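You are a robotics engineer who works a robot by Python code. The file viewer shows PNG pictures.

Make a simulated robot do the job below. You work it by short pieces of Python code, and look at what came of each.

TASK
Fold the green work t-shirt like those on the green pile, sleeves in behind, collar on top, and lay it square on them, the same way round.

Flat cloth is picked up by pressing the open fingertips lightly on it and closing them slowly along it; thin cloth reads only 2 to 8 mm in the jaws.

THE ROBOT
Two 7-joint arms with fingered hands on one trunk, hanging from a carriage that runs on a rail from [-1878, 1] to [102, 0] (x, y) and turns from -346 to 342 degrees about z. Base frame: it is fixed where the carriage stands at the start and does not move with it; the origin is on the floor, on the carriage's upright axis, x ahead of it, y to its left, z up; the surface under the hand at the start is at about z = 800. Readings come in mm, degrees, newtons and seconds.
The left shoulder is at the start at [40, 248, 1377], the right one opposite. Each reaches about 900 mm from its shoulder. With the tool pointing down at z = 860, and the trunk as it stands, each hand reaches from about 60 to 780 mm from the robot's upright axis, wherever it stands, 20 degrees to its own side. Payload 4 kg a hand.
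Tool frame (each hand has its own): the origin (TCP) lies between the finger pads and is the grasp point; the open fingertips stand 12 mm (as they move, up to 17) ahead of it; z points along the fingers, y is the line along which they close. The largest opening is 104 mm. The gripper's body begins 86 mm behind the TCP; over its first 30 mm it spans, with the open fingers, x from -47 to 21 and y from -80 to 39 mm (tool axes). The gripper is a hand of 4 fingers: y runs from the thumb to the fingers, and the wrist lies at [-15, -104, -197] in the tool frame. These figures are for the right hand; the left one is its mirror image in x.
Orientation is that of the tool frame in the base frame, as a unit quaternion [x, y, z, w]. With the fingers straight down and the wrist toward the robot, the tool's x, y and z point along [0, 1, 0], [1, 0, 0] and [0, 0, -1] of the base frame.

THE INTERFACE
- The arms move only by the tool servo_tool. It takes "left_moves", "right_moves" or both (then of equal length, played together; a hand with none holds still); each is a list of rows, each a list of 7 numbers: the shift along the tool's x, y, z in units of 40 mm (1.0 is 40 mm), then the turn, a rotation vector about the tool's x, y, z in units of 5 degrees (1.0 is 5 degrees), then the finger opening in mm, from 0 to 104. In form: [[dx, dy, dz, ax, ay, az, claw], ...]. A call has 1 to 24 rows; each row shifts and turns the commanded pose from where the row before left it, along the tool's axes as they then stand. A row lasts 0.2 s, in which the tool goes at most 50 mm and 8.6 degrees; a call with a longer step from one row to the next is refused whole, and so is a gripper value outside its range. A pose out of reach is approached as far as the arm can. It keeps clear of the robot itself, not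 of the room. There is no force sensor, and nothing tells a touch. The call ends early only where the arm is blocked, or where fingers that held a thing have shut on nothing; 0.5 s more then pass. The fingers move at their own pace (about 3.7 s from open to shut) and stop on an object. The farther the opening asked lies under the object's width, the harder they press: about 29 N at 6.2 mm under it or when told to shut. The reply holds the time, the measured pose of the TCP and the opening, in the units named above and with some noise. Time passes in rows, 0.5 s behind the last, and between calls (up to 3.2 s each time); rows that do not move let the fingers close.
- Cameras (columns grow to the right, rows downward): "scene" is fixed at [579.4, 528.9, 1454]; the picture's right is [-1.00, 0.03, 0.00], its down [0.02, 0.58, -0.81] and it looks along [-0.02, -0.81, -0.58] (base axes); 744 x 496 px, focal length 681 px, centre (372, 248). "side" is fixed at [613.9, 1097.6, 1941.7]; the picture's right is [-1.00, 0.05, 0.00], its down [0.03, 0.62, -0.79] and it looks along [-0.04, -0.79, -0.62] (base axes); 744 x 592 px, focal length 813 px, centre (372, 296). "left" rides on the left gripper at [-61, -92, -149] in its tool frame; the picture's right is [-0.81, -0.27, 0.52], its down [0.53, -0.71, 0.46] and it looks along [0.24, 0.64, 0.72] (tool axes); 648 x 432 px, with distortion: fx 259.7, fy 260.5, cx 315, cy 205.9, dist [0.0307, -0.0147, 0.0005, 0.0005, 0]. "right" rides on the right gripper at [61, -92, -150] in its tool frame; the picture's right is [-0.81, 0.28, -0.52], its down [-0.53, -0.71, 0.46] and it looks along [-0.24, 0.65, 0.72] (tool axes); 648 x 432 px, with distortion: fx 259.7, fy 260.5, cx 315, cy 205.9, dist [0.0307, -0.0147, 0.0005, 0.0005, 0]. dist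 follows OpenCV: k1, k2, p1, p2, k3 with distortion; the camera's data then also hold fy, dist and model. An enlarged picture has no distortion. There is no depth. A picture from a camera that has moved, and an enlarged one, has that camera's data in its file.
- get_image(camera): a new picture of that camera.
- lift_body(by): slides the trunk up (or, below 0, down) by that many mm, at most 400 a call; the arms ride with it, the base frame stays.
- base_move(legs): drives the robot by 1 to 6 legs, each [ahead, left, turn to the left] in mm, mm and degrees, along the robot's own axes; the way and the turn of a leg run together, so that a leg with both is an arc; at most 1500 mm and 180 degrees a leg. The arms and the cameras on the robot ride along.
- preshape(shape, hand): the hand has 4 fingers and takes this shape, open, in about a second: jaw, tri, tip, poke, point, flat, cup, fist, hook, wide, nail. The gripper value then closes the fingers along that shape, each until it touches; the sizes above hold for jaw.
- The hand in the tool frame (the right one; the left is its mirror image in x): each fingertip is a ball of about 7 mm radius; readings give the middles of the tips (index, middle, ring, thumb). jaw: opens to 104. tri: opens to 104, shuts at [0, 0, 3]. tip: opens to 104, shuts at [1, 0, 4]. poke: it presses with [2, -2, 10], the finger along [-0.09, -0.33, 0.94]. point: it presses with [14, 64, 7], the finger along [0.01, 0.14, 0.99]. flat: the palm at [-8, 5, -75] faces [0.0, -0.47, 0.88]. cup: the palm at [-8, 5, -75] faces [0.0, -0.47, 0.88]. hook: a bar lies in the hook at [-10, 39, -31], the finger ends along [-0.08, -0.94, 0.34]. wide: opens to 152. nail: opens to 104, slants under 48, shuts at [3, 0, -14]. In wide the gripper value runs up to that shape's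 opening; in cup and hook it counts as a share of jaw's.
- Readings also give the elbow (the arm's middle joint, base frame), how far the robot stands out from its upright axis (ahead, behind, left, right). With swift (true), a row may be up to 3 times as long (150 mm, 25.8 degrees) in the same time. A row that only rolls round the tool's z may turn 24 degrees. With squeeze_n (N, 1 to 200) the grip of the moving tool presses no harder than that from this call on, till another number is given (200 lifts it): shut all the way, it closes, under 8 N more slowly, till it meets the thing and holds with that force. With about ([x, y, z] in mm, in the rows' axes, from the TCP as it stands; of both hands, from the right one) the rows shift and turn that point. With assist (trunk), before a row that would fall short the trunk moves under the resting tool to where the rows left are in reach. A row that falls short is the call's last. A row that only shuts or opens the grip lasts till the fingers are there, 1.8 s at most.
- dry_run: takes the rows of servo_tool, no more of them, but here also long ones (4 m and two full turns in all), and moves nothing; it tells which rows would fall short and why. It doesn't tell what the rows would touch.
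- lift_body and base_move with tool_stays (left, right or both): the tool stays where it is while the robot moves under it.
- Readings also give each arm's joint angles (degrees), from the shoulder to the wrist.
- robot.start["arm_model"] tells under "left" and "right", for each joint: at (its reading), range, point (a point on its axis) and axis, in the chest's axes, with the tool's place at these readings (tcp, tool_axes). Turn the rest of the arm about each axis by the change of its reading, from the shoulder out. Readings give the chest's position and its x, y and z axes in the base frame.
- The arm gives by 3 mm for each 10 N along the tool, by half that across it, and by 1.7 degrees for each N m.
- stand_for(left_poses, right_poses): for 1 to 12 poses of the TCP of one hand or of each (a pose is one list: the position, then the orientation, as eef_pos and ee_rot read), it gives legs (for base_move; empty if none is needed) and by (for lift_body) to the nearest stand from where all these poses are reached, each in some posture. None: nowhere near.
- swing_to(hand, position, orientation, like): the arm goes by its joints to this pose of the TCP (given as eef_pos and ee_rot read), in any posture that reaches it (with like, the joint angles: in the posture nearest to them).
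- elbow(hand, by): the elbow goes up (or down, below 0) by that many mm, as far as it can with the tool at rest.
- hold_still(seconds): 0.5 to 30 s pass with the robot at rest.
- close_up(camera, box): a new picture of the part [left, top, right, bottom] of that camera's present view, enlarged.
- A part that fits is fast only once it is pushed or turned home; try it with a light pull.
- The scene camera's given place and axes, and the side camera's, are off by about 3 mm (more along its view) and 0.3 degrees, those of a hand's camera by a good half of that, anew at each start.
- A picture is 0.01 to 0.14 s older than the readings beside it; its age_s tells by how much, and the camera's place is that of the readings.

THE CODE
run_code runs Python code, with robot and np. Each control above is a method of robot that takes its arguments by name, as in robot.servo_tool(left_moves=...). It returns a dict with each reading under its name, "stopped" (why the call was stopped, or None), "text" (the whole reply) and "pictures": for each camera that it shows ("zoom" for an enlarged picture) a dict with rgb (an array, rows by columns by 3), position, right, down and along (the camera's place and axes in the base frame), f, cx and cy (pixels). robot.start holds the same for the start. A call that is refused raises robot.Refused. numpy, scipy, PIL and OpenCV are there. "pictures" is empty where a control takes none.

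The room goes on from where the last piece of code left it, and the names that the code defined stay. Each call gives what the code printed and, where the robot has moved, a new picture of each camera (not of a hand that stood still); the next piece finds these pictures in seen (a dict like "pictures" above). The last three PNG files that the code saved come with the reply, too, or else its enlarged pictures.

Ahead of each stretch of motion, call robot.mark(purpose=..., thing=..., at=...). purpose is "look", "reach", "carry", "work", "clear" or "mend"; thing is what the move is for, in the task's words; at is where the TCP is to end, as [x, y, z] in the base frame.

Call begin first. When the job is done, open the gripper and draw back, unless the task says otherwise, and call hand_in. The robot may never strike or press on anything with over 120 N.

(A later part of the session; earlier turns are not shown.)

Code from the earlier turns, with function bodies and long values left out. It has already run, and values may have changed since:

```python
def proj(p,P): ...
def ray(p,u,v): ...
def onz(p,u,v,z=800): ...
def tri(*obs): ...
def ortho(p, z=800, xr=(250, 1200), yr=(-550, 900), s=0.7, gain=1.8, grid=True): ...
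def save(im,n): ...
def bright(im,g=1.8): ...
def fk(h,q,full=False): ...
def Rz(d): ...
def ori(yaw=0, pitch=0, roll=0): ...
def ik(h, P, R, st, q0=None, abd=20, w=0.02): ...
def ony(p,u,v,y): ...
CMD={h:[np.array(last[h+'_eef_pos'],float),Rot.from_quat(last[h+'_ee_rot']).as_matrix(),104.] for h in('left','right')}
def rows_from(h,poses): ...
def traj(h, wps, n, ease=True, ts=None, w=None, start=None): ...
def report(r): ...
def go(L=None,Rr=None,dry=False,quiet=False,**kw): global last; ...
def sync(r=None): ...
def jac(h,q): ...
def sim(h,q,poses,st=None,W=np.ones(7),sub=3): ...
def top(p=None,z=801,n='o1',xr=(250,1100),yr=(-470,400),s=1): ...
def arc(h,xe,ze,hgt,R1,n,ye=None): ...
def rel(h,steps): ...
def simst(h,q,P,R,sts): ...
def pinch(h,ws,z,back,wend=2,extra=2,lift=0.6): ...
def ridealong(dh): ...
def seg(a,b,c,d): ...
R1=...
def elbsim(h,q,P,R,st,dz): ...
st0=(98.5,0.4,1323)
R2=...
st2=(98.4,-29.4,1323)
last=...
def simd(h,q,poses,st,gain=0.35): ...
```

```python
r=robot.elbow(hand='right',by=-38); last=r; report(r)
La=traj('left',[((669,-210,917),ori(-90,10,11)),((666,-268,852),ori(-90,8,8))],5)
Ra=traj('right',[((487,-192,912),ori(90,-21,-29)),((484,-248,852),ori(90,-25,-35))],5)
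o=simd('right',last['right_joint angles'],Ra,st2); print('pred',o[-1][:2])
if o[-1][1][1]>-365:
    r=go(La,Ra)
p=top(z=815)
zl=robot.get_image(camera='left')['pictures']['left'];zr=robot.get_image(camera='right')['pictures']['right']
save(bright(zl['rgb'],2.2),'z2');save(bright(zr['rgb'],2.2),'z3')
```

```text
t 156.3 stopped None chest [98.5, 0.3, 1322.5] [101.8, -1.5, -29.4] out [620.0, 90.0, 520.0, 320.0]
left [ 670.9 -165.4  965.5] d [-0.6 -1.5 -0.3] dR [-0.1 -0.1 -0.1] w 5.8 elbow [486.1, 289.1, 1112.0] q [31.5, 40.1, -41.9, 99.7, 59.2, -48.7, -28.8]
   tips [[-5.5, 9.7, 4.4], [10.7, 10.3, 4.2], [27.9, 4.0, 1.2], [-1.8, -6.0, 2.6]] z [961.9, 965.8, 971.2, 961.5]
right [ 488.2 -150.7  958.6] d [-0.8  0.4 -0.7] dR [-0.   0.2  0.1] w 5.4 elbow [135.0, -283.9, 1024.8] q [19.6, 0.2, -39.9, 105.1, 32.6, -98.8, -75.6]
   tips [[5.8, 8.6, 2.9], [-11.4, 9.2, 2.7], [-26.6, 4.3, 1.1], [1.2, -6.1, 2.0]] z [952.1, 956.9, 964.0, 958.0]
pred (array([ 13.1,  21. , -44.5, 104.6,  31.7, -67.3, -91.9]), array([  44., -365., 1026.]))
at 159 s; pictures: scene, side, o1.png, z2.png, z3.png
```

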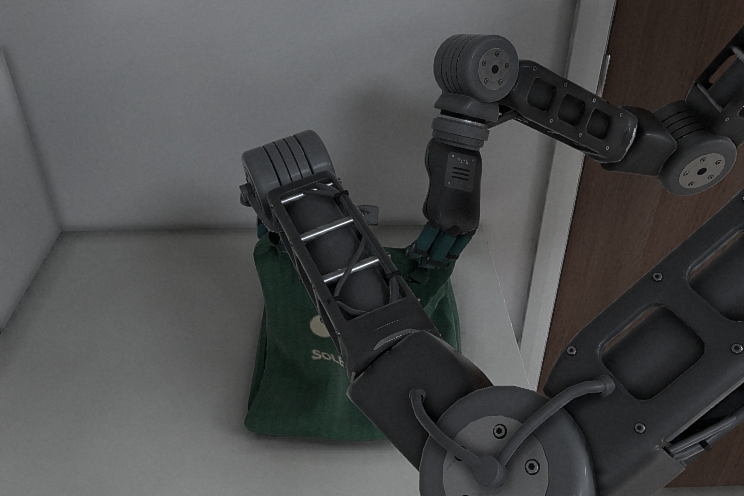

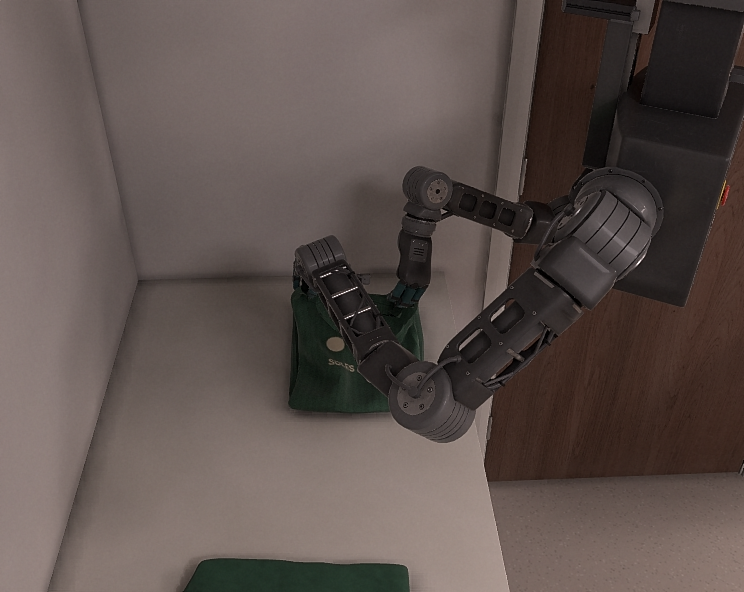

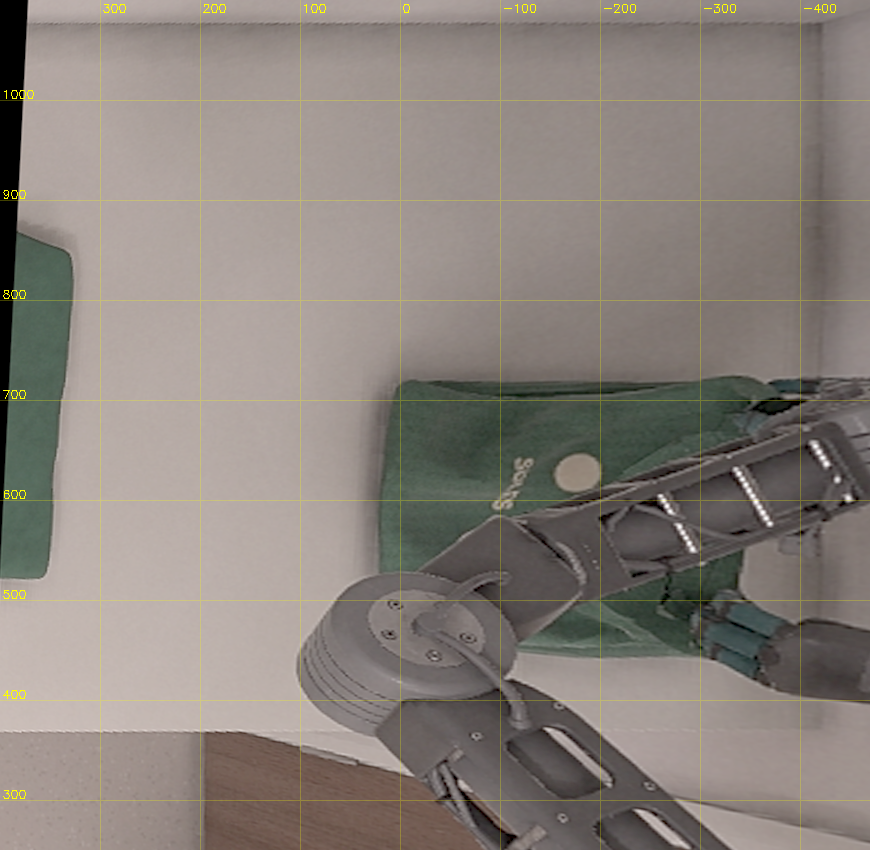

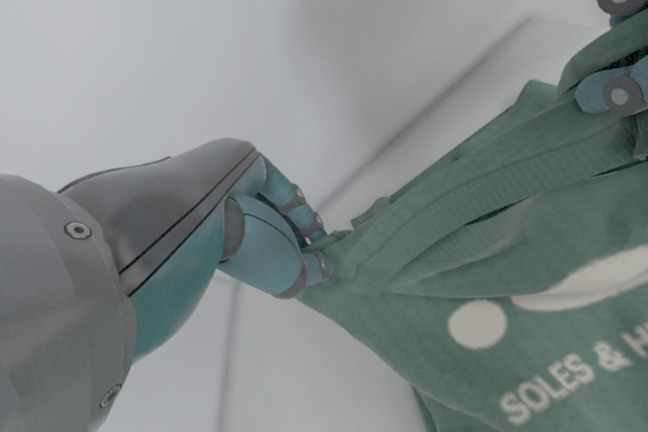

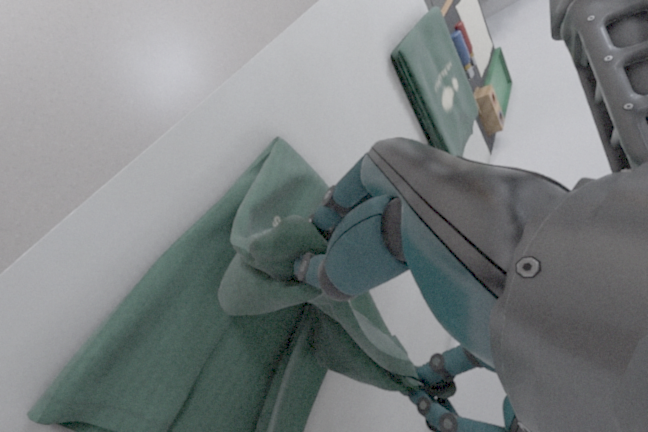

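```python
pile2=robot.close_up(camera='right',box=[370,0,540,170])['pictures']['zoom']
save(bright(pile2['rgb'],2),'z1'); save(ortho(pile2,z=830,xr=(480,920),yr=(300,700),s=1.6),'o2')
best=None
for ro,pi_ in [(-35,-25),(-30,-35),(-35,-40),(-28,-42),(-38,-34)]:
    Ra=traj('right',[((484,-248,853),ori(90,pi_,ro))],5,ease=False)
    o=simd('right',last['right_joint angles'],Ra,st2); print(ro,pi_,o[-1][:2])
```

```text
-35 -25 (array([ 12.9,  20.8, -44.1, 104.8,  31.6, -67.6, -92.1]), array([  44., -364., 1025.]))
-30 -35 (array([ 18.3,  18.8, -51.8, 103.2,  21.6, -75.4, -83.1]), array([  73., -365., 1030.]))
-35 -40 (array([ 17.4,  20.3, -54.6, 104.9,  15.6, -72.5, -84. ]), array([  64., -368., 1030.]))
-28 -42 (array([ 21.6,  17.4, -57.2, 101.6,  15.7, -79.7, -78.5]), array([  91., -364., 1034.]))
-38 -34 (array([ 14. ,  21.7, -49.7, 106.2,  21.4, -67.3, -89.2]), array([  45., -368., 1027.]))
at 159 s; pictures: z1.png, o2.png
```

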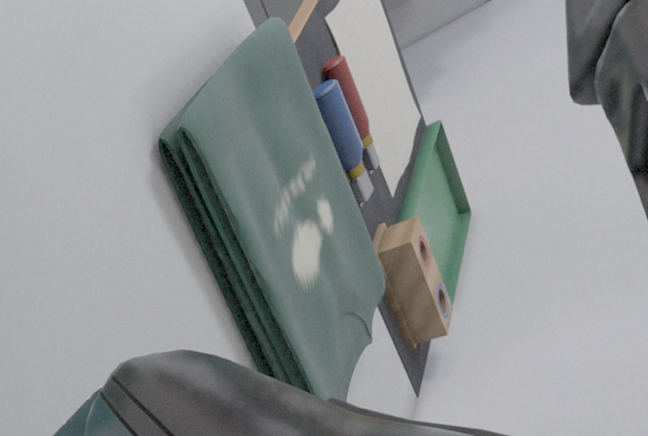

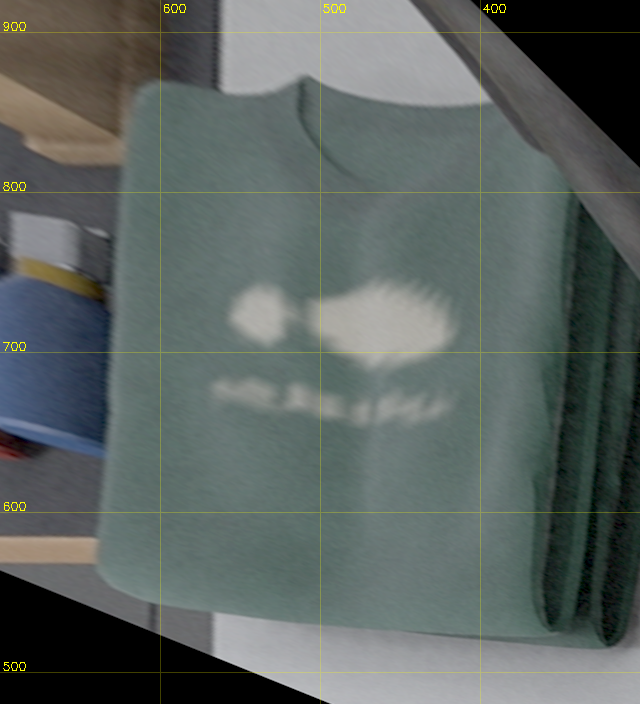

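```python
La=traj('left',[((669,-212,915),ori(-90,10,11)),((666,-268,852),ori(-90,8,8))],5,ease=False)
Ra=traj('right',[((484,-248,853),ori(90,-25,-33))],5,ease=False)
r=go(La,Ra)
p=top(z=815)
zl=robot.get_image(camera='left')['pictures']['left'];zr=robot.get_image(camera='right')['pictures']['right']
save(bright(zl['rgb'],2.2),'z2');save(bright(zr['rgb'],2.2),'z3')
```

```text
t 161.2 stopped None chest [98.6, -0.0, 1322.7] [101.8, -1.5, -29.4] out [670.0, 90.0, 410.0, 420.0]
left [ 666.1 -267.6  852. ] d [0.1 0.4 0. ] dR [ 0.1 -0.2  0.1] w 5.8 elbow [477.0, 164.0, 1087.0] q [38.0, 18.5, -49.6, 68.1, 58.2, -42.5, -38.2]
   tips [[-5.5, 9.7, 4.4], [10.7, 10.3, 4.2], [27.9, 4.0, 1.2], [-1.8, -6.0, 2.6]] z [848.3, 850.8, 855.3, 848.4]
right [ 483.4 -248.2  852.9] d [-0.6 -0.2 -0.1] dR [ 0.   0.2 -0.2] w 5.5 elbow [54.0, -375.0, 1031.0] q [15.9, 22.0, -46.9, 104.2, 32.8, -68.6, -88.1]
   tips [[5.8, 8.6, 2.9], [-11.4, 9.2, 2.7], [-26.6, 4.3, 1.1], [1.2, -6.1, 2.0]] z [844.2, 852.5, 863.3, 853.4]
at 164 s; pictures: scene, right, left, side, o1.png, z2.png, z3.png
```

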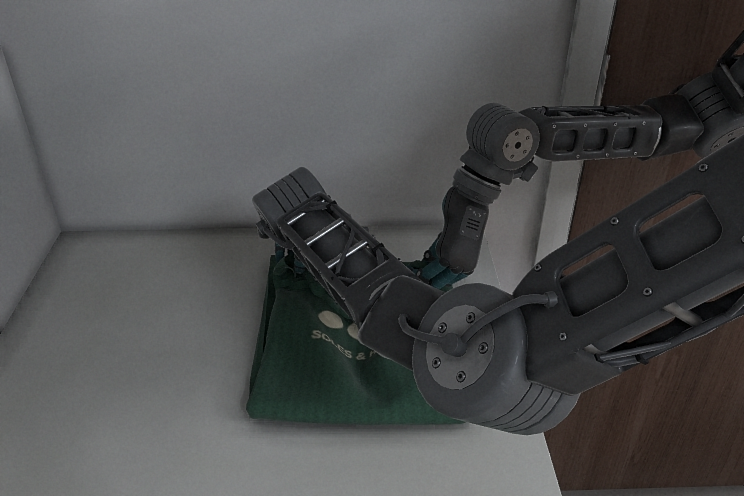

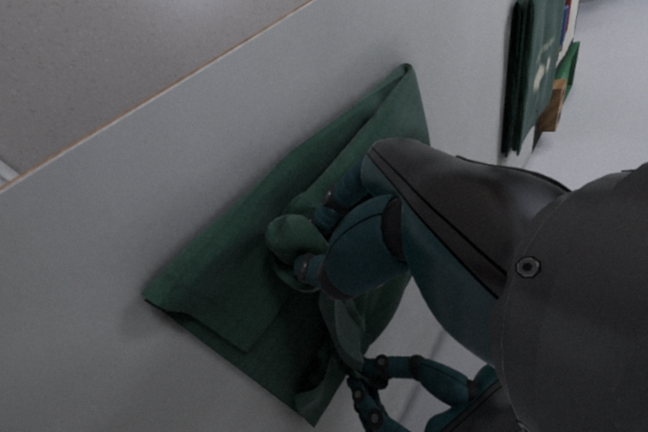

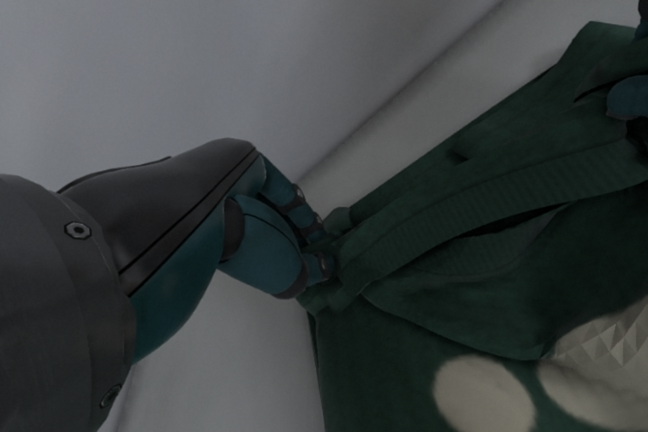

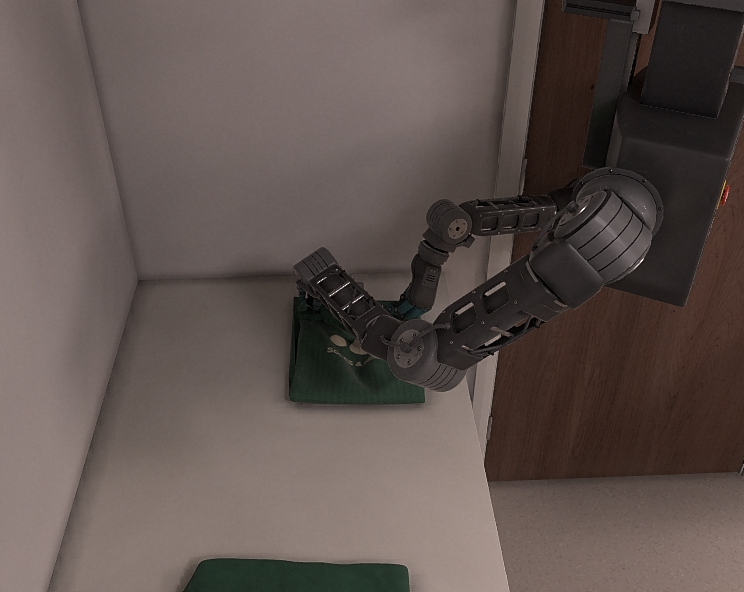

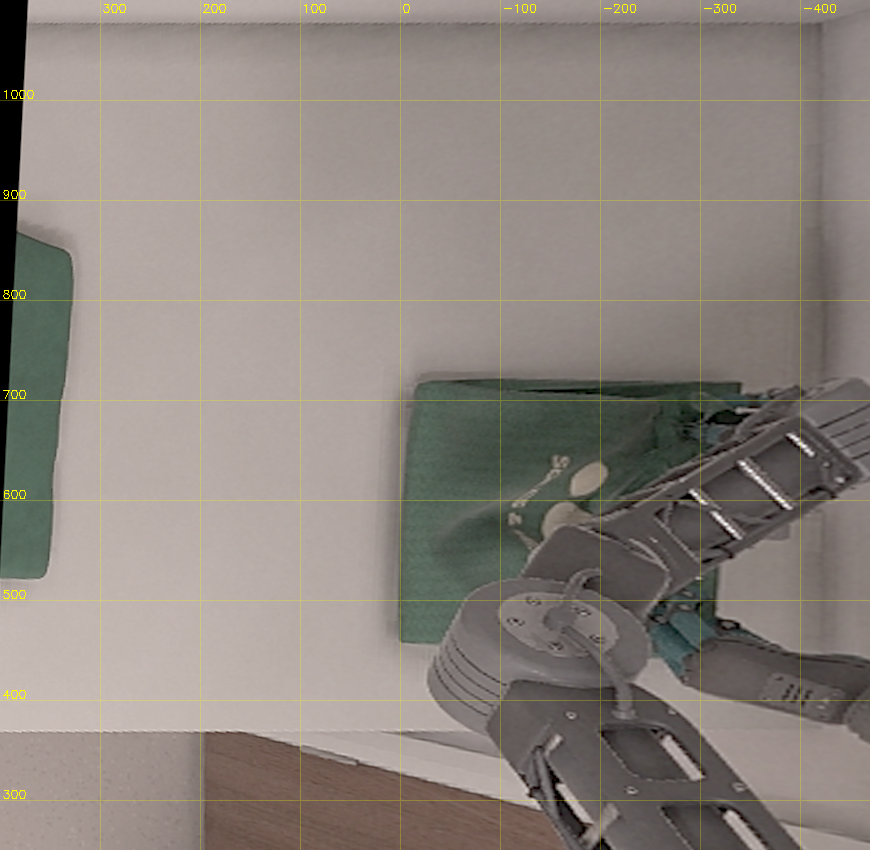

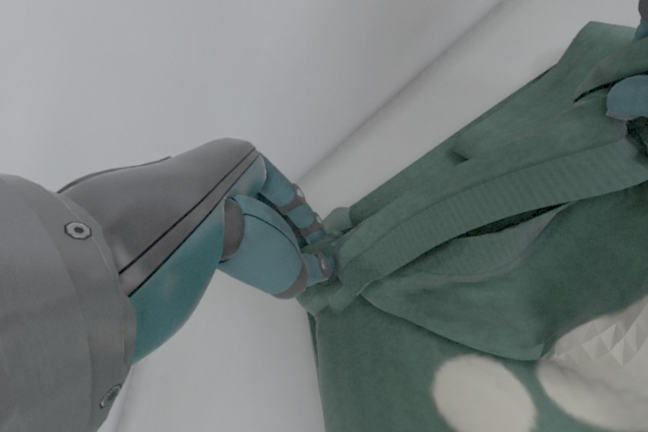

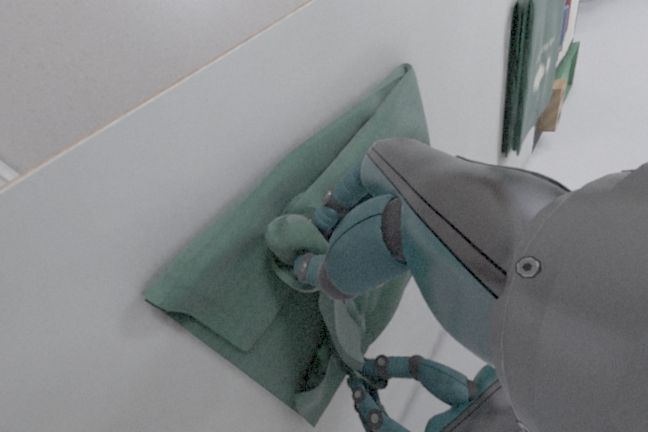

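```python
wsq=np.array([12,20,28]+[30]*9)
La=traj('left',[((666,-272,848),ori(-90,10,8)),((670,-295,845),ori(-90,16,9)),((680,-355,845),ori(-90,22,10)),((680,-350,890),ori(-90,20,10))],12,ts=[0.15,0.4,0.78,1],w=wsq)
for pe,ro in [(-45,-30),(-52,-30),(-52,-20)]:
    Ra=traj('right',[((484,-252,850),ori(90,-27,-33)),((481,-275,850),ori(90,-34,-32)),((472,-335,853),ori(90,pe,ro)),((470,-320,895),ori(85,pe,ro))],12,ts=[0.15,0.4,0.78,1],w=wsq)
    o=simd('right',last['right_joint angles'],Ra,st2); print(pe,ro,[x[1][:2].astype(int).tolist() for x in o[1::2]],o[8][0])
    e=elbsim('right',last['right_joint angles'],CMD['right'][0],CMD['right'][1],st2,-15)
    o=simd('right',e[0],Ra,st2); print('   ',e[1],[x[1][:2].astype(int).tolist() for x in o[1::2]],o[8][0])
```

```text
-45 -30 [[54, -375], [56, -377], [56, -386], [52, -400], [57, -397], [66, -393]] [ 19.1  26.  -50.3 104.4  18.6 -75.8 -86.2]
    [  46. -340. 1016.] [[46, -341], [48, -344], [48, -354], [44, -369], [49, -366], [58, -360]] [ 13.6  21.3 -43.2 104.4  14.6 -77.6 -92.5]
-52 -30 [[54, -375], [56, -377], [58, -384], [58, -395], [65, -390], [75, -385]] [ 19.7  24.5 -53.7 103.6  10.6 -78.4 -84.5]
    [  46. -340. 1016.] [[46, -341], [48, -344], [49, -353], [48, -365], [55, -360], [65, -354]] [ 14.2  20.2 -46.8 103.6   6.4 -79.3 -90.8]
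-52 -20 [[54, -375], [56, -377], [65, -381], [83, -383], [96, -378], [107, -375]] [ 23.2  19.5 -53.8  98.4  11.7 -87.2 -79.8]
    [  46. -340. 1016.] [[46, -341], [48, -344], [57, -349], [74, -354], [88, -351], [99, -350]] [ 18.2  15.6 -47.4  98.4   6.6 -88.1 -85.4]
at 164 s; pictures: none, as the robot has not moved
```

```python
robot.mark(purpose='clear',thing='green work t-shirt (let go of shoulders, smooth them)',at=[680,-350,890])
r=robot.elbow(hand='right',by=-16); last=r; print(r['right_elbow'])
Ra=traj('right',[((484,-252,850),ori(90,-27,-33)),((481,-275,850),ori(90,-35,-31)),((472,-335,854),ori(90,-50,-26)),((470,-315,897),ori(85,-48,-26))],12,ts=[0.15,0.4,0.78,1],w=wsq)
o=simd('right',last['right_joint angles'],Ra,st2); ym=min(x[1][1] for x in o); print(ym)
La=[(CMD['left'][0],CMD['left'][1],10)]+La; Ra=[(CMD['right'][0],CMD['right'][1],10)]+Ra
d=go(La,Ra,dry=True)
if ym>-368 and 'every row' in d['text']:
    r=go(La,Ra)
p=top(z=820)
zl=robot.get_image(camera='left')['pictures']['left'];zr=robot.get_image(camera='right')['pictures']['right']
save(bright(zl['rgb'],2.2),'z2');save(bright(zr['rgb'],2.2),'z3')
```

```text
[47.1, -348.9, 1019.0]
-368.0
left_moves max step 23.6 2.6
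right_moves max step 23.5 4.6
every row is in reach
left fingertips at the last pose, as now bent (base frame): [[675.0, -361.0, 888.0], [692.0, -360.0, 891.0], [708.0, -353.0, 895.0], [679.0, -345.0, 886.0]]
right fingertips at the last pose, as now bent (base frame): [[467.0, -313.0, 886.0], [481.0, -309.0, 892.0], [495.0, -307.0, 901.0], [469.0, -321.0, 900.0]]
at 168 s; pictures: scene, side, o1.png, z2.png, z3.png
```

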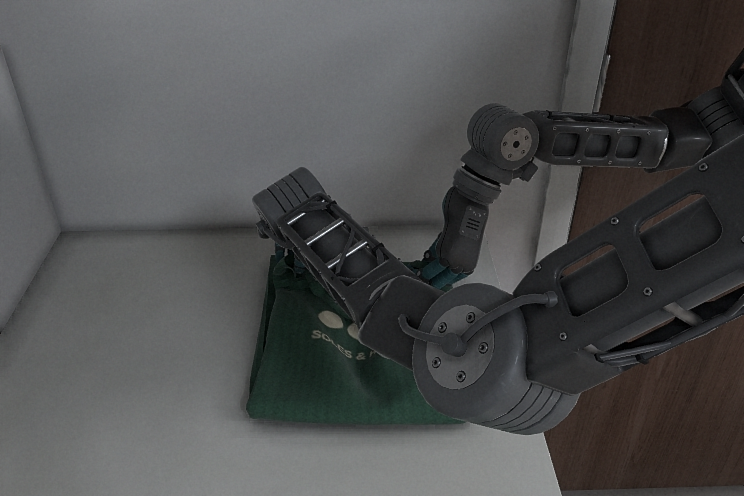

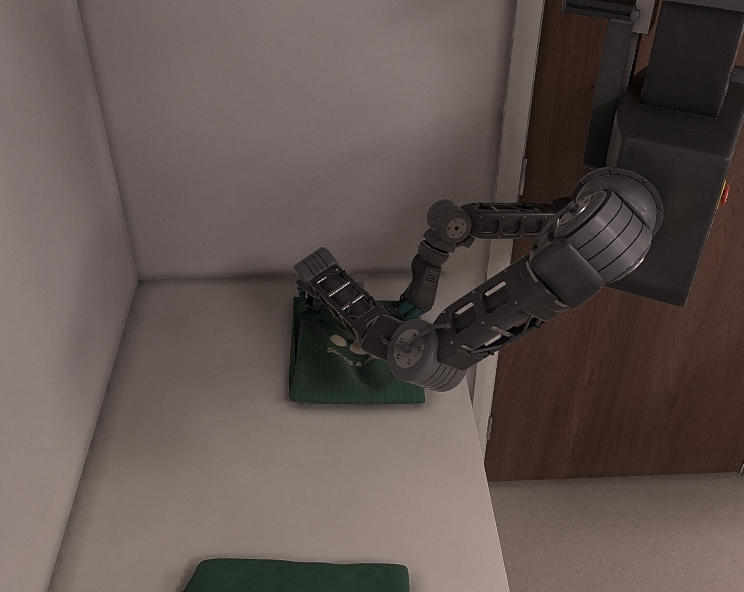

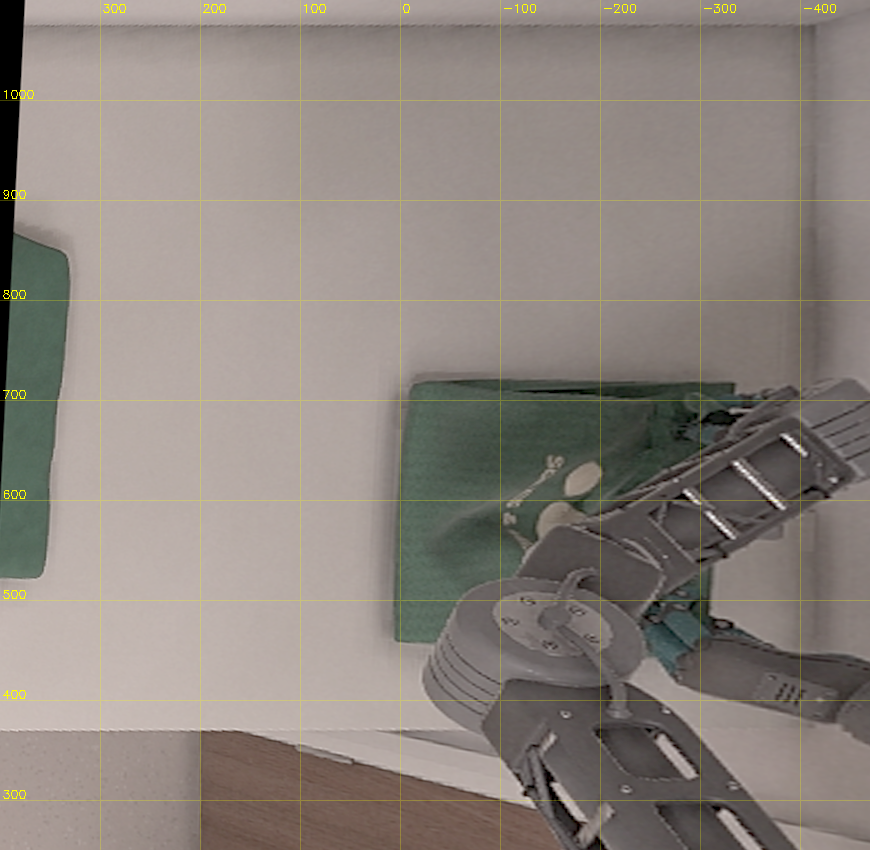

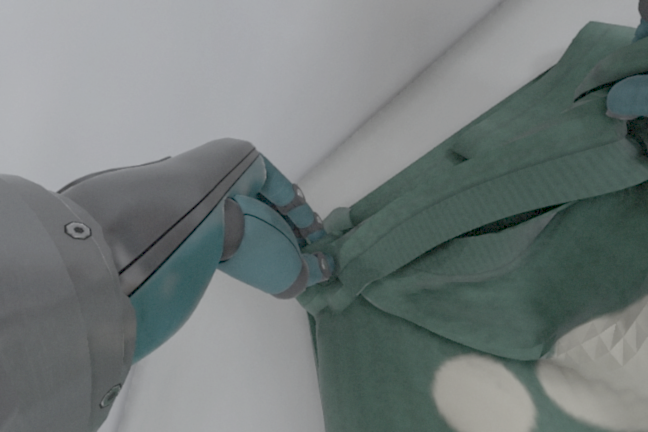

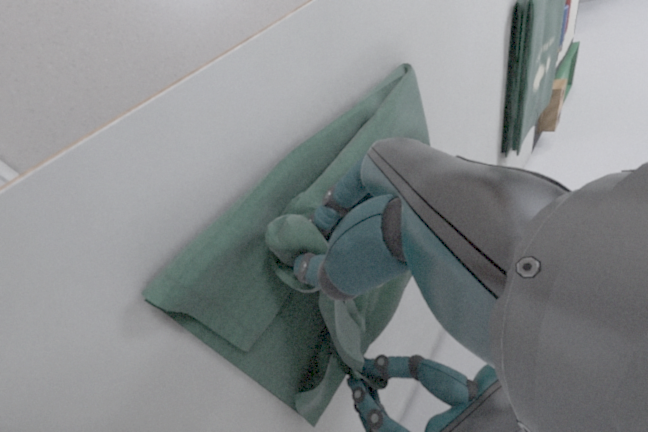

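```python
Ra=traj('right',[((484,-252,850),ori(90,-27,-33)),((481,-274,850),ori(90,-36,-31)),((472,-330,854),ori(90,-50,-26)),((470,-305,897),ori(85,-46,-26))],12,ts=[0.15,0.4,0.78,1],w=wsq)
Ra=[(CMD['right'][0],CMD['right'][1],10)]+Ra
print(min(x[1][1] for x in simd('right',last['right_joint angles'],Ra,st2)))
r=go(La,Ra)
p=top(z=820)
zl=robot.get_image(camera='left')['pictures']['left'];zr=robot.get_image(camera='right')['pictures']['right']
save(bright(zl['rgb'],2.2),'z2');save(bright(zr['rgb'],2.2),'z3')
```

```text
-366.0
t 171.6 stopped None chest [98.5, -0.1, 1322.6] [101.8, -1.5, -29.4] out [730.0, 90.0, 360.0, 390.0]
left [ 680.4 -349.6  889.3] d [ 0.4  0.4 -0.7] dR [ 0.1 -0.  -0.1] w 28.3 elbow [471.8, 108.0, 1097.0] q [42.2, 9.0, -46.5, 56.2, 67.7, -33.2, -51.1]
   tips [[-6.0, 22.2, 4.6], [10.9, 21.6, 4.0], [28.0, 21.8, 0.4], [-0.3, -23.2, 2.7]] z [891.6, 894.7, 900.9, 878.9]
right [ 469.4 -305.3  897.2] d [-0.6 -0.3  0.2] dR [-0.1  0.1  0.2] w 30.3 elbow [77.1, -354.2, 1025.8] q [17.2, 16.5, -46.0, 107.6, 10.7, -90.6, -83.2]
   tips [[6.5, 21.4, 3.8], [-11.1, 22.6, 4.4], [-27.9, 23.2, 0.6], [0.1, -23.6, 2.8]] z [877.4, 881.5, 888.5, 912.4]
at 172 s; pictures: scene, right, left, side, o1.png, z2.png, z3.png
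```

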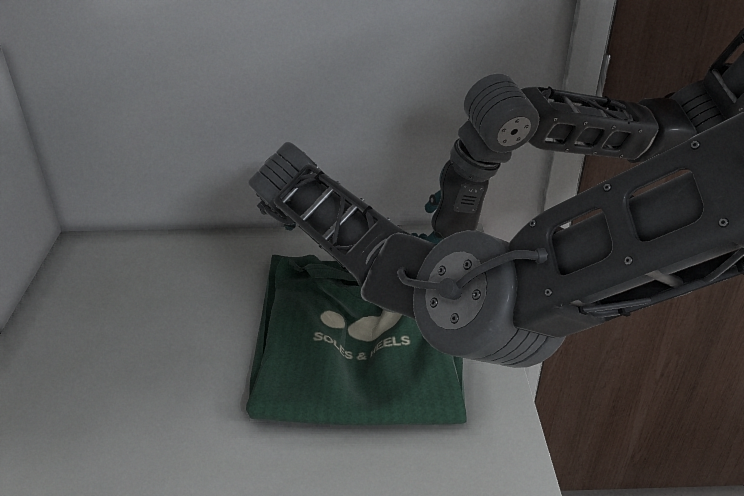

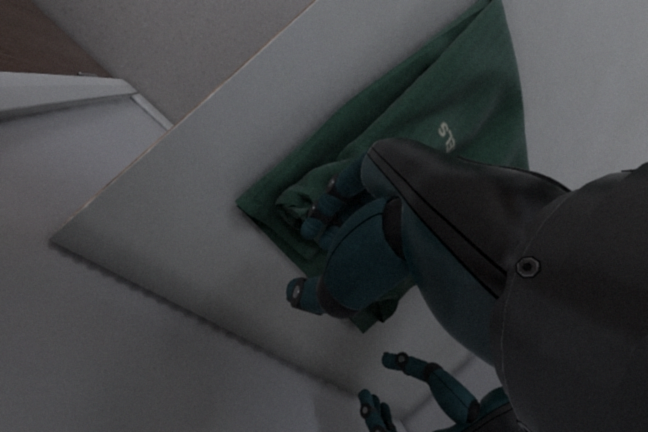

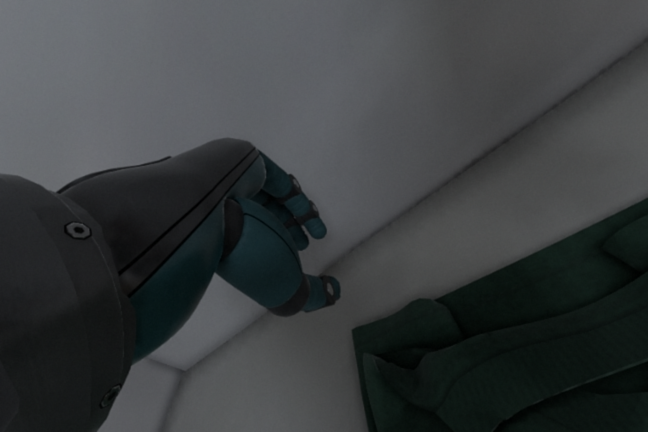

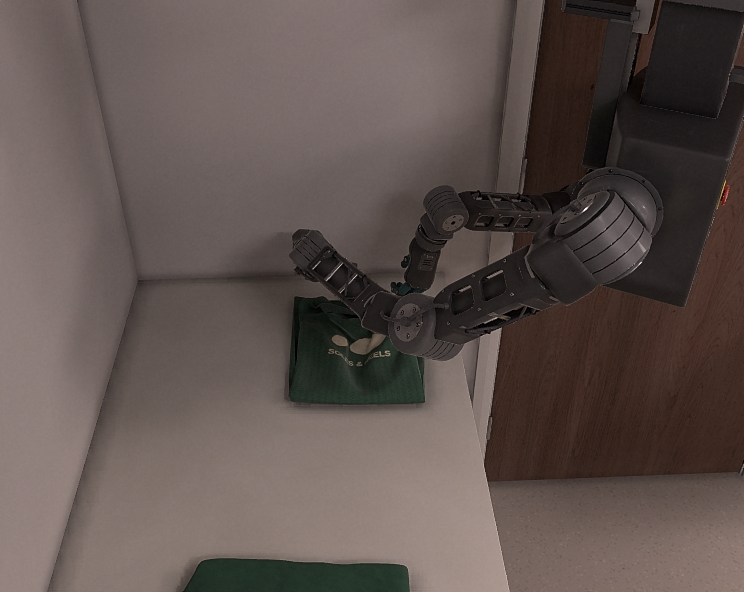

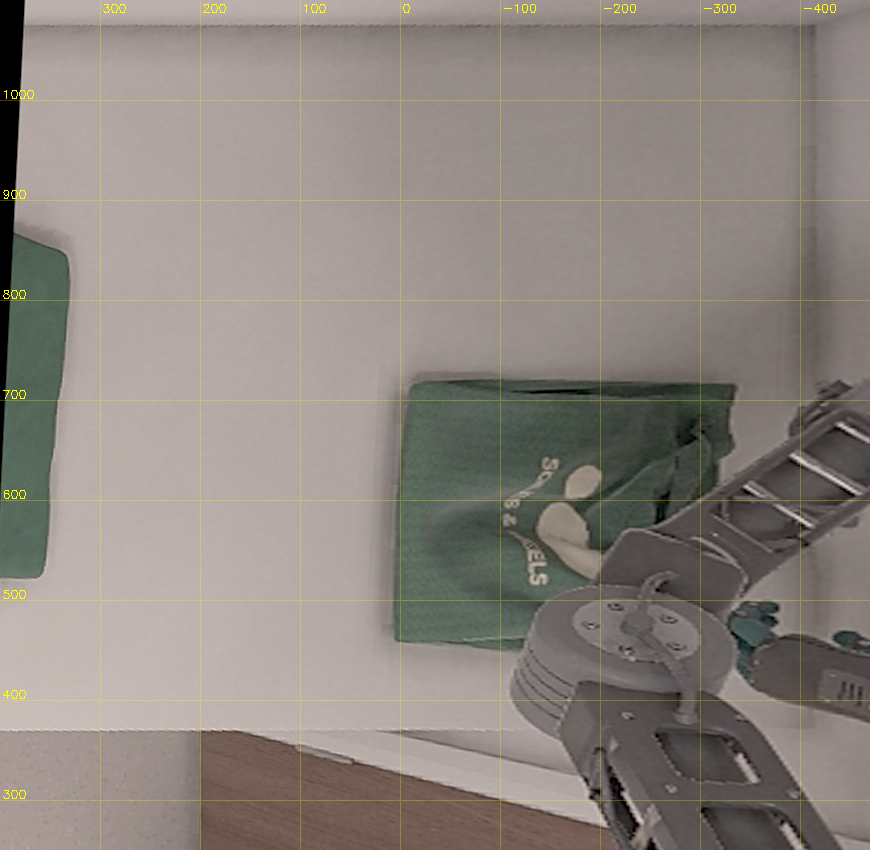

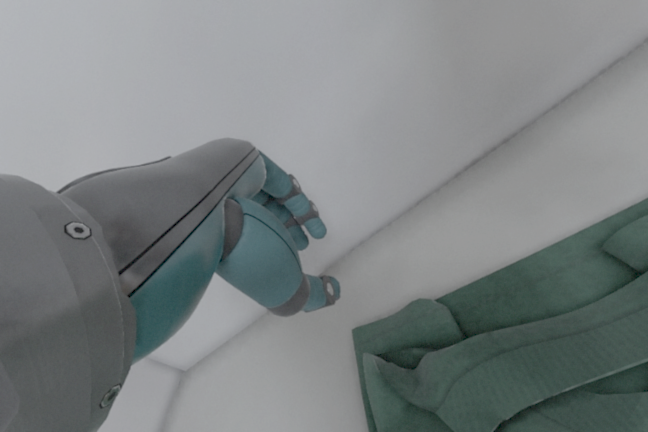

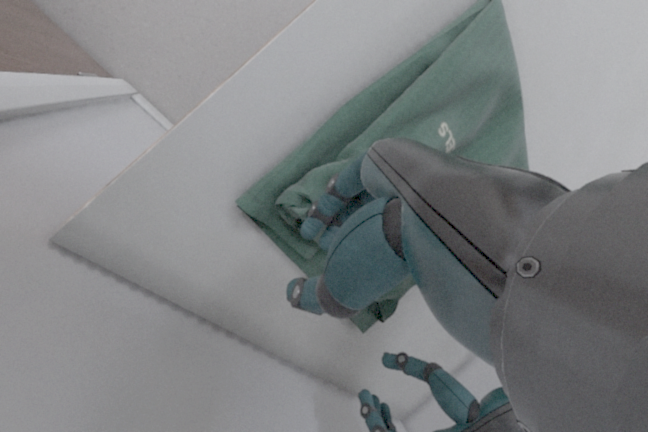

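```python
robot.mark(purpose='reach',thing='green work t-shirt (smooth the collar)',at=[585,-130,890])
La=traj('left',[((640,-240,905),ori(-90,8,8)),((590,-120,895),ori(-90,0,4))],14,w=14)
Ra=traj('right',[((450,-285,912),ori(45,-18,-18)),((425,-285,905),ori(0,0,-6))],14,w=56)
o=simd('right',last['right_joint angles'],Ra,st2); ym=min(x[1][1] for x in o); print(ym,o[-1][:2])
d=go(La,Ra,dry=True)
if ym>-372 and 'every row' in d['text']:
    r=go(La,Ra)
zl=robot.get_image(camera='left')['pictures']['left'];zr=robot.get_image(camera='right')['pictures']['right']
save(ortho(zr,z=822,xr=(400,760),yr=(-400,30),s=1.7,gain=2.4),'o2');save(ortho(zl,z=822,xr=(400,760),yr=(-400,30),s=1.7,gain=2.4),'o3')
zz=robot.close_up(camera='right',box=[0,40,360,340])['pictures']['zoom'];save(bright(zz['rgb'],2.4),'z1')
```

```text
-351.0 (array([ -4.9,  13. , -26.7, 122. ,   3.6, -74.5,   0. ]), array([ -18., -288., 1003.]))
left_moves max step 23.7 2.3
right_moves max step 5.5 10.0
every row is in reach
left fingertips at the last pose, as now bent (base frame): [[585.0, -142.0, 890.0], [602.0, -142.0, 891.0], [618.0, -142.0, 896.0], [591.0, -97.0, 892.0]]
right fingertips at the last pose, as now bent (base frame): [[447.0, -280.0, 900.0], [447.0, -297.0, 902.0], [448.0, -313.0, 907.0], [402.0, -285.0, 902.0]]
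Traceback (most recent call last):
  File "code76", line 8, in <module>
    r=go(La,Ra)
  File "code7", line 44, in go
    r=robot.servo_tool(**a,**kw); last=r
Refused: row 5 steps farther than a row can; nothing moved
at 172 s; pictures: scene, side
```

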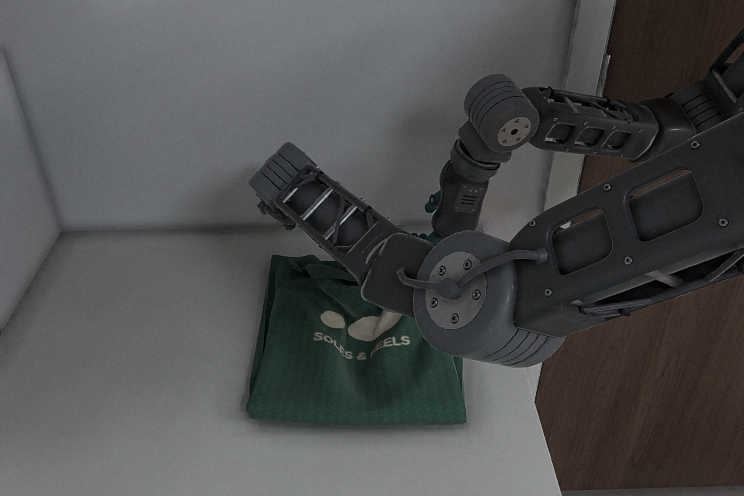

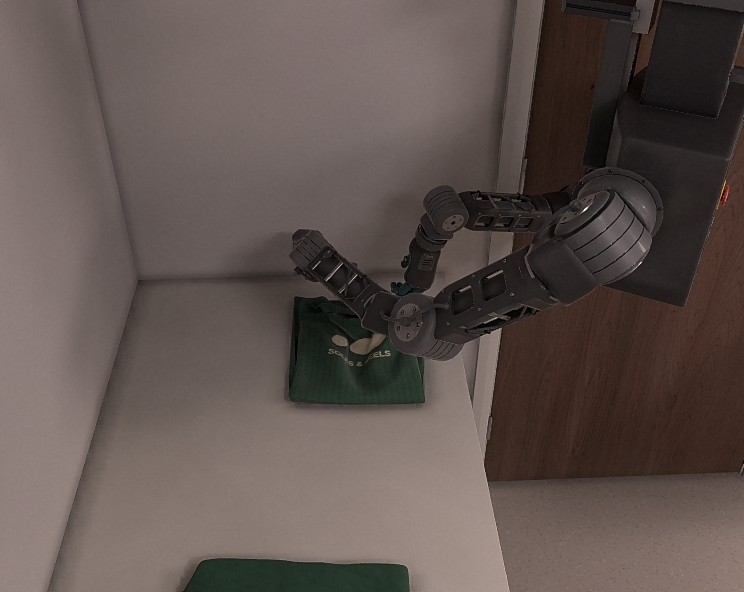

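```python
La=traj('left',[((640,-240,905),ori(-90,8,8)),((590,-120,895),ori(-90,0,4))],17,w=14)
Ra=traj('right',[((450,-285,912),ori(45,-18,-18)),((425,-285,905),ori(0,0,-6))],17,w=56)
r=go(La,Ra)
zl=robot.get_image(camera='left')['pictures']['left'];zr=robot.get_image(camera='right')['pictures']['right']
save(ortho(zr,z=822,xr=(400,760),yr=(-400,30),s=1.7,gain=2.4),'o2');save(ortho(zl,z=822,xr=(400,760),yr=(-400,30),s=1.7,gain=2.4),'o3')
zc=robot.close_up(camera='scene',box=[230,220,500,440])['pictures']['zoom'];save(bright(zc['rgb'],2.4),'z1')
```

```text
t 175.5 stopped None chest [98.6, 0.0, 1323.0] [101.8, -1.5, -29.4] out [540.0, 90.0, 540.0, 370.0]
left [ 590.9 -120.   894.4] d [ 0.9  0.  -0.6] dR [-0.4 -0.1  0.2] w 15.1 elbow [468.1, 315.9, 1107.0] q [25.7, 43.7, -47.1, 105.3, 56.2, -54.3, -20.6]
   tips [[-6.2, 13.5, 3.8], [11.0, 14.5, 3.9], [28.1, 15.0, 0.9], [0.6, -14.8, 3.0]] z [890.2, 891.4, 895.6, 891.4]
right [ 424.8 -285.2  904.6] d [-0.2 -0.2 -0.4] dR [-0.1  0.1 -0.3] w 56.1 elbow [-18.0, -280.9, 1002.0] q [-5.7, 11.9, -25.9, 122.2, 2.7, -74.5, -0.9]
   tips [[6.0, 35.5, 3.2], [-10.9, 35.7, 4.0], [-28.5, 34.7, 0.4], [-1.0, -36.2, 2.8]] z [900.7, 901.7, 907.2, 902.0]
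at 175 s; pictures: scene, right, left, side, o2.png, o3.png, z1.png
```

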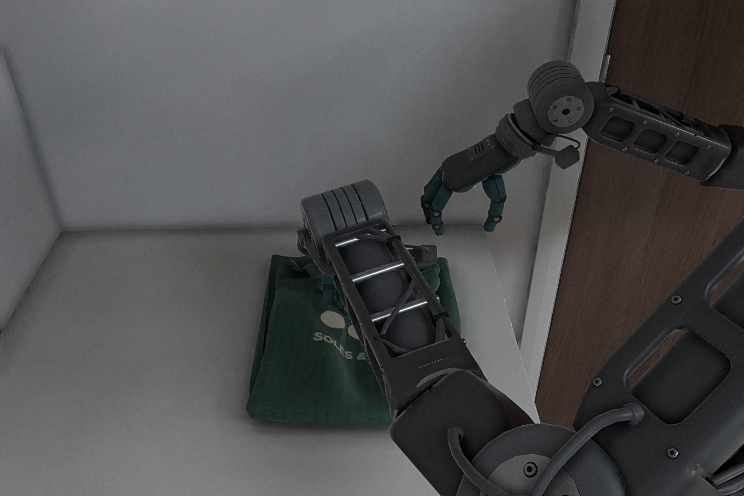

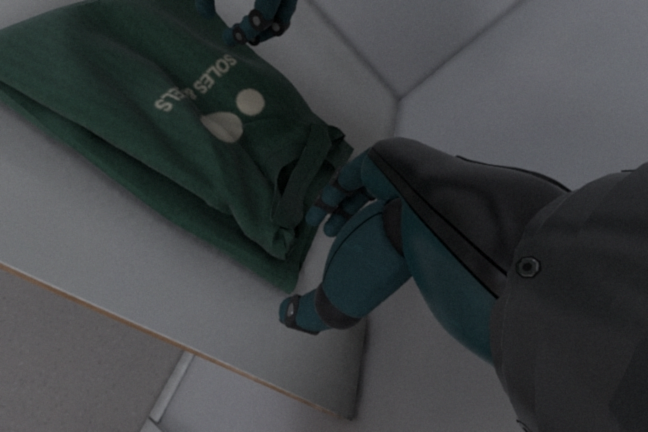

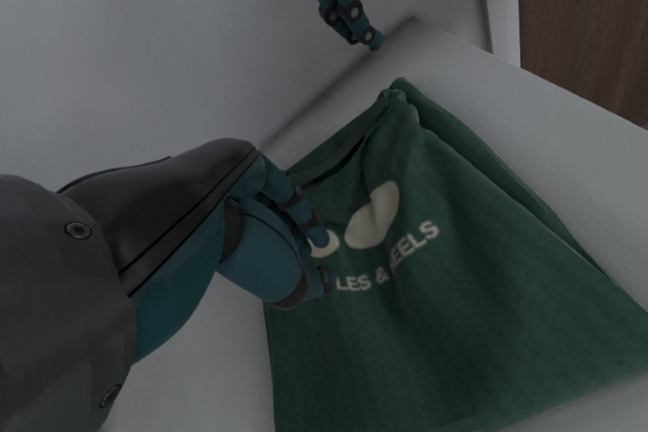

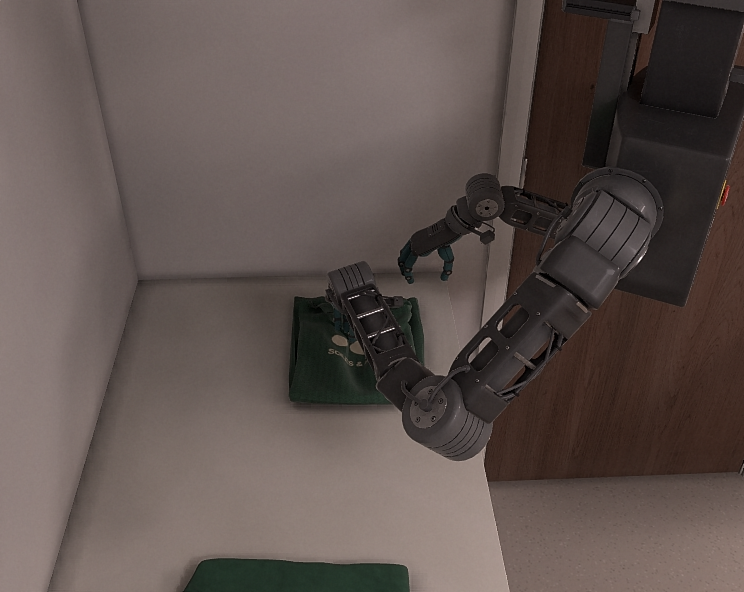

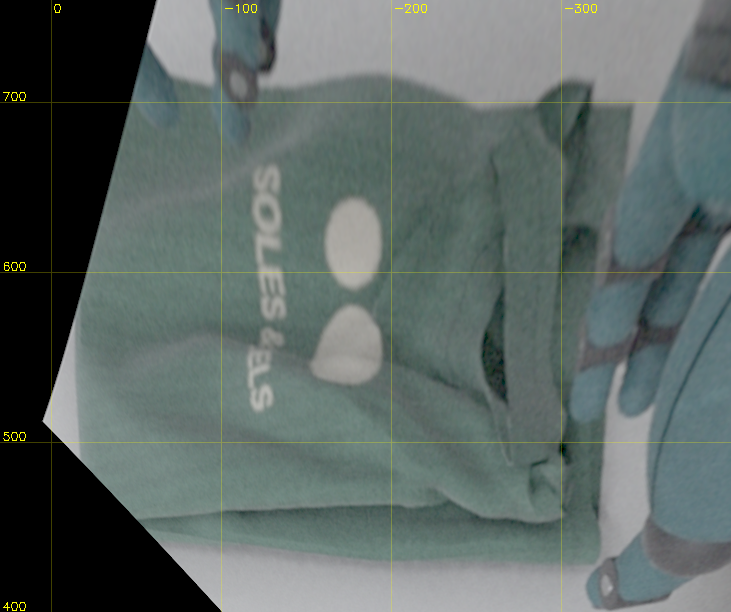

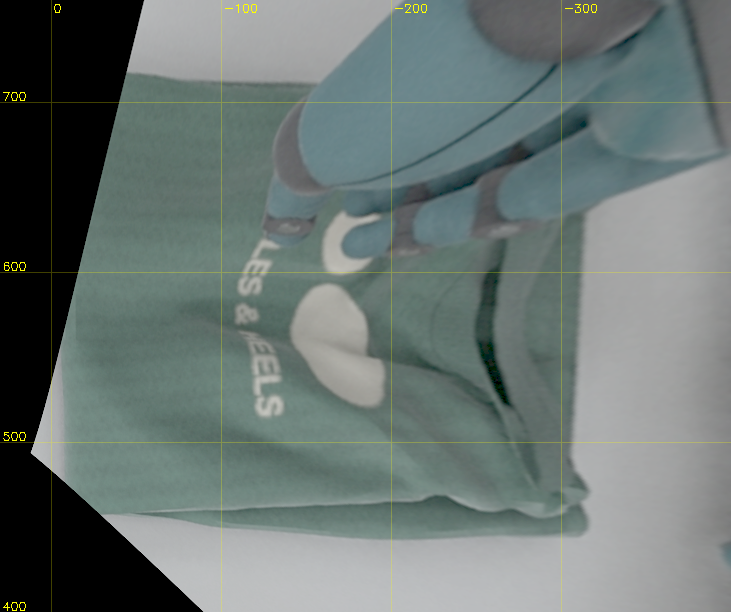

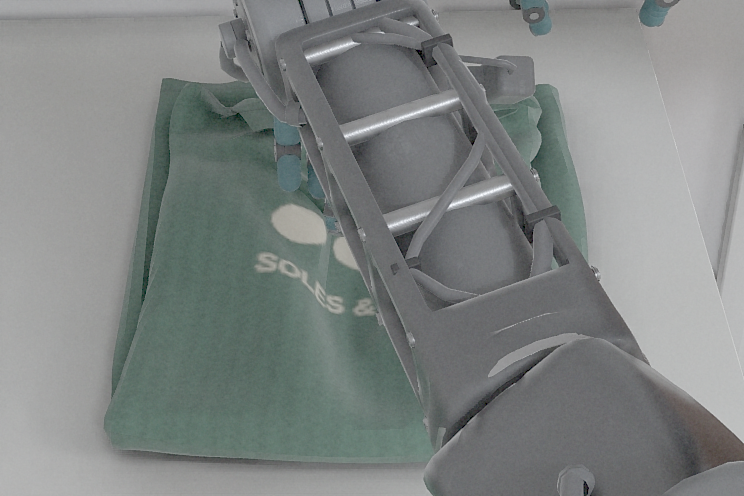

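```python
zr=robot.close_up(camera='right',box=[170,80,400,310])['pictures']['zoom']
zl=robot.close_up(camera='left',box=[280,60,500,280])['pictures']['zoom']
save(bright(zr['rgb'],2.6),'z1');save(bright(zl['rgb'],2.6),'z2')
```

```text
at 175 s; pictures: z1.png, z2.png
```

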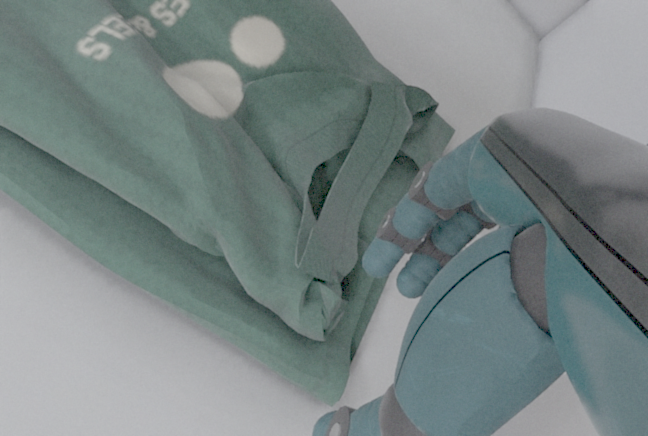

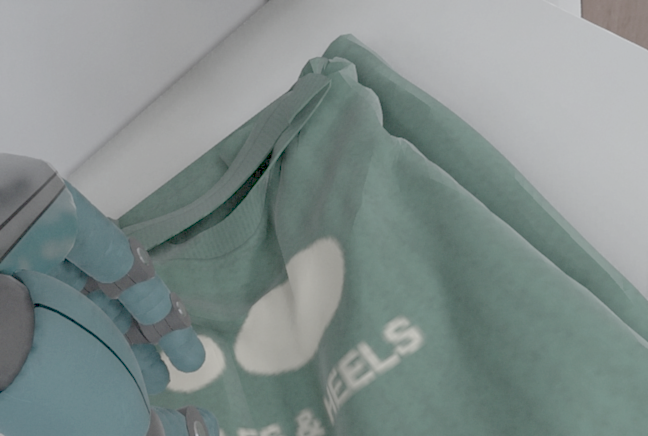

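```python
print('near collar tip',tri((zr,296,266),(zl,332,82)))
print('near hem corner',tri((zr,333,404),(zl,345,36)))
print('near top corner',tri((zr,322,340),(zl,355,68)))
print('side notch',tri((zr,220,252),(zl,386,130)))
print('S of HEELS',tri((zr,92,50),(zl,405,335)))
print('circle',tri((zr,257,41),(zl,195,362),(zc,300,224)))
print('neck hole near end',tri((zr,316,220),(zl,270,152)))
print('far top corner',tri((zr,437,105),(zc,187,82)))
print('far hem corner',tri((zr,455,131),(zc,162,78)))
print('far collar tip',tri((zr,372,82),(zc,255,132)))
```

```text
near collar tip (array([ 474.26743649, -264.86201673,  840.05443072]), [np.float64(0.1), np.float64(0.1)])
near hem corner (array([ 439.80733933, -331.40635297,  804.78676521]), [np.float64(3.4), np.float64(3.4)])
near top corner (array([ 456.43647155, -299.63770996,  814.30875557]), [np.float64(5.3), np.float64(5.3)])
side notch (array([ 468.30633304, -231.41923611,  820.37825716]), [np.float64(0.1), np.float64(0.1)])
S of HEELS (array([ 520.03389385, -125.81291084,  827.23865287]), [np.float64(0.1), np.float64(0.1)])
circle (array([ 613.74189657, -176.604241  ,  823.81174029]), [np.float64(0.8), np.float64(2.0), np.float64(1.5)])
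neck hole near end (array([ 521.10001611, -268.12759803,  823.98189562]), [np.float64(0.9), np.float64(0.9)])
far top corner (array([ 691.46537458, -313.02212925,  833.31488243]), [np.float64(0.8), np.float64(0.8)])
far hem corner (array([ 713.76808829, -348.82685   ,  811.9796612 ]), [np.float64(0.2), np.float64(0.2)])
far collar tip (array([ 643.33404707, -253.40179765,  838.22447657]), [np.float64(1.0), np.float64(1.0)])
at 175 s; pictures: none, as the robot has not moved
```

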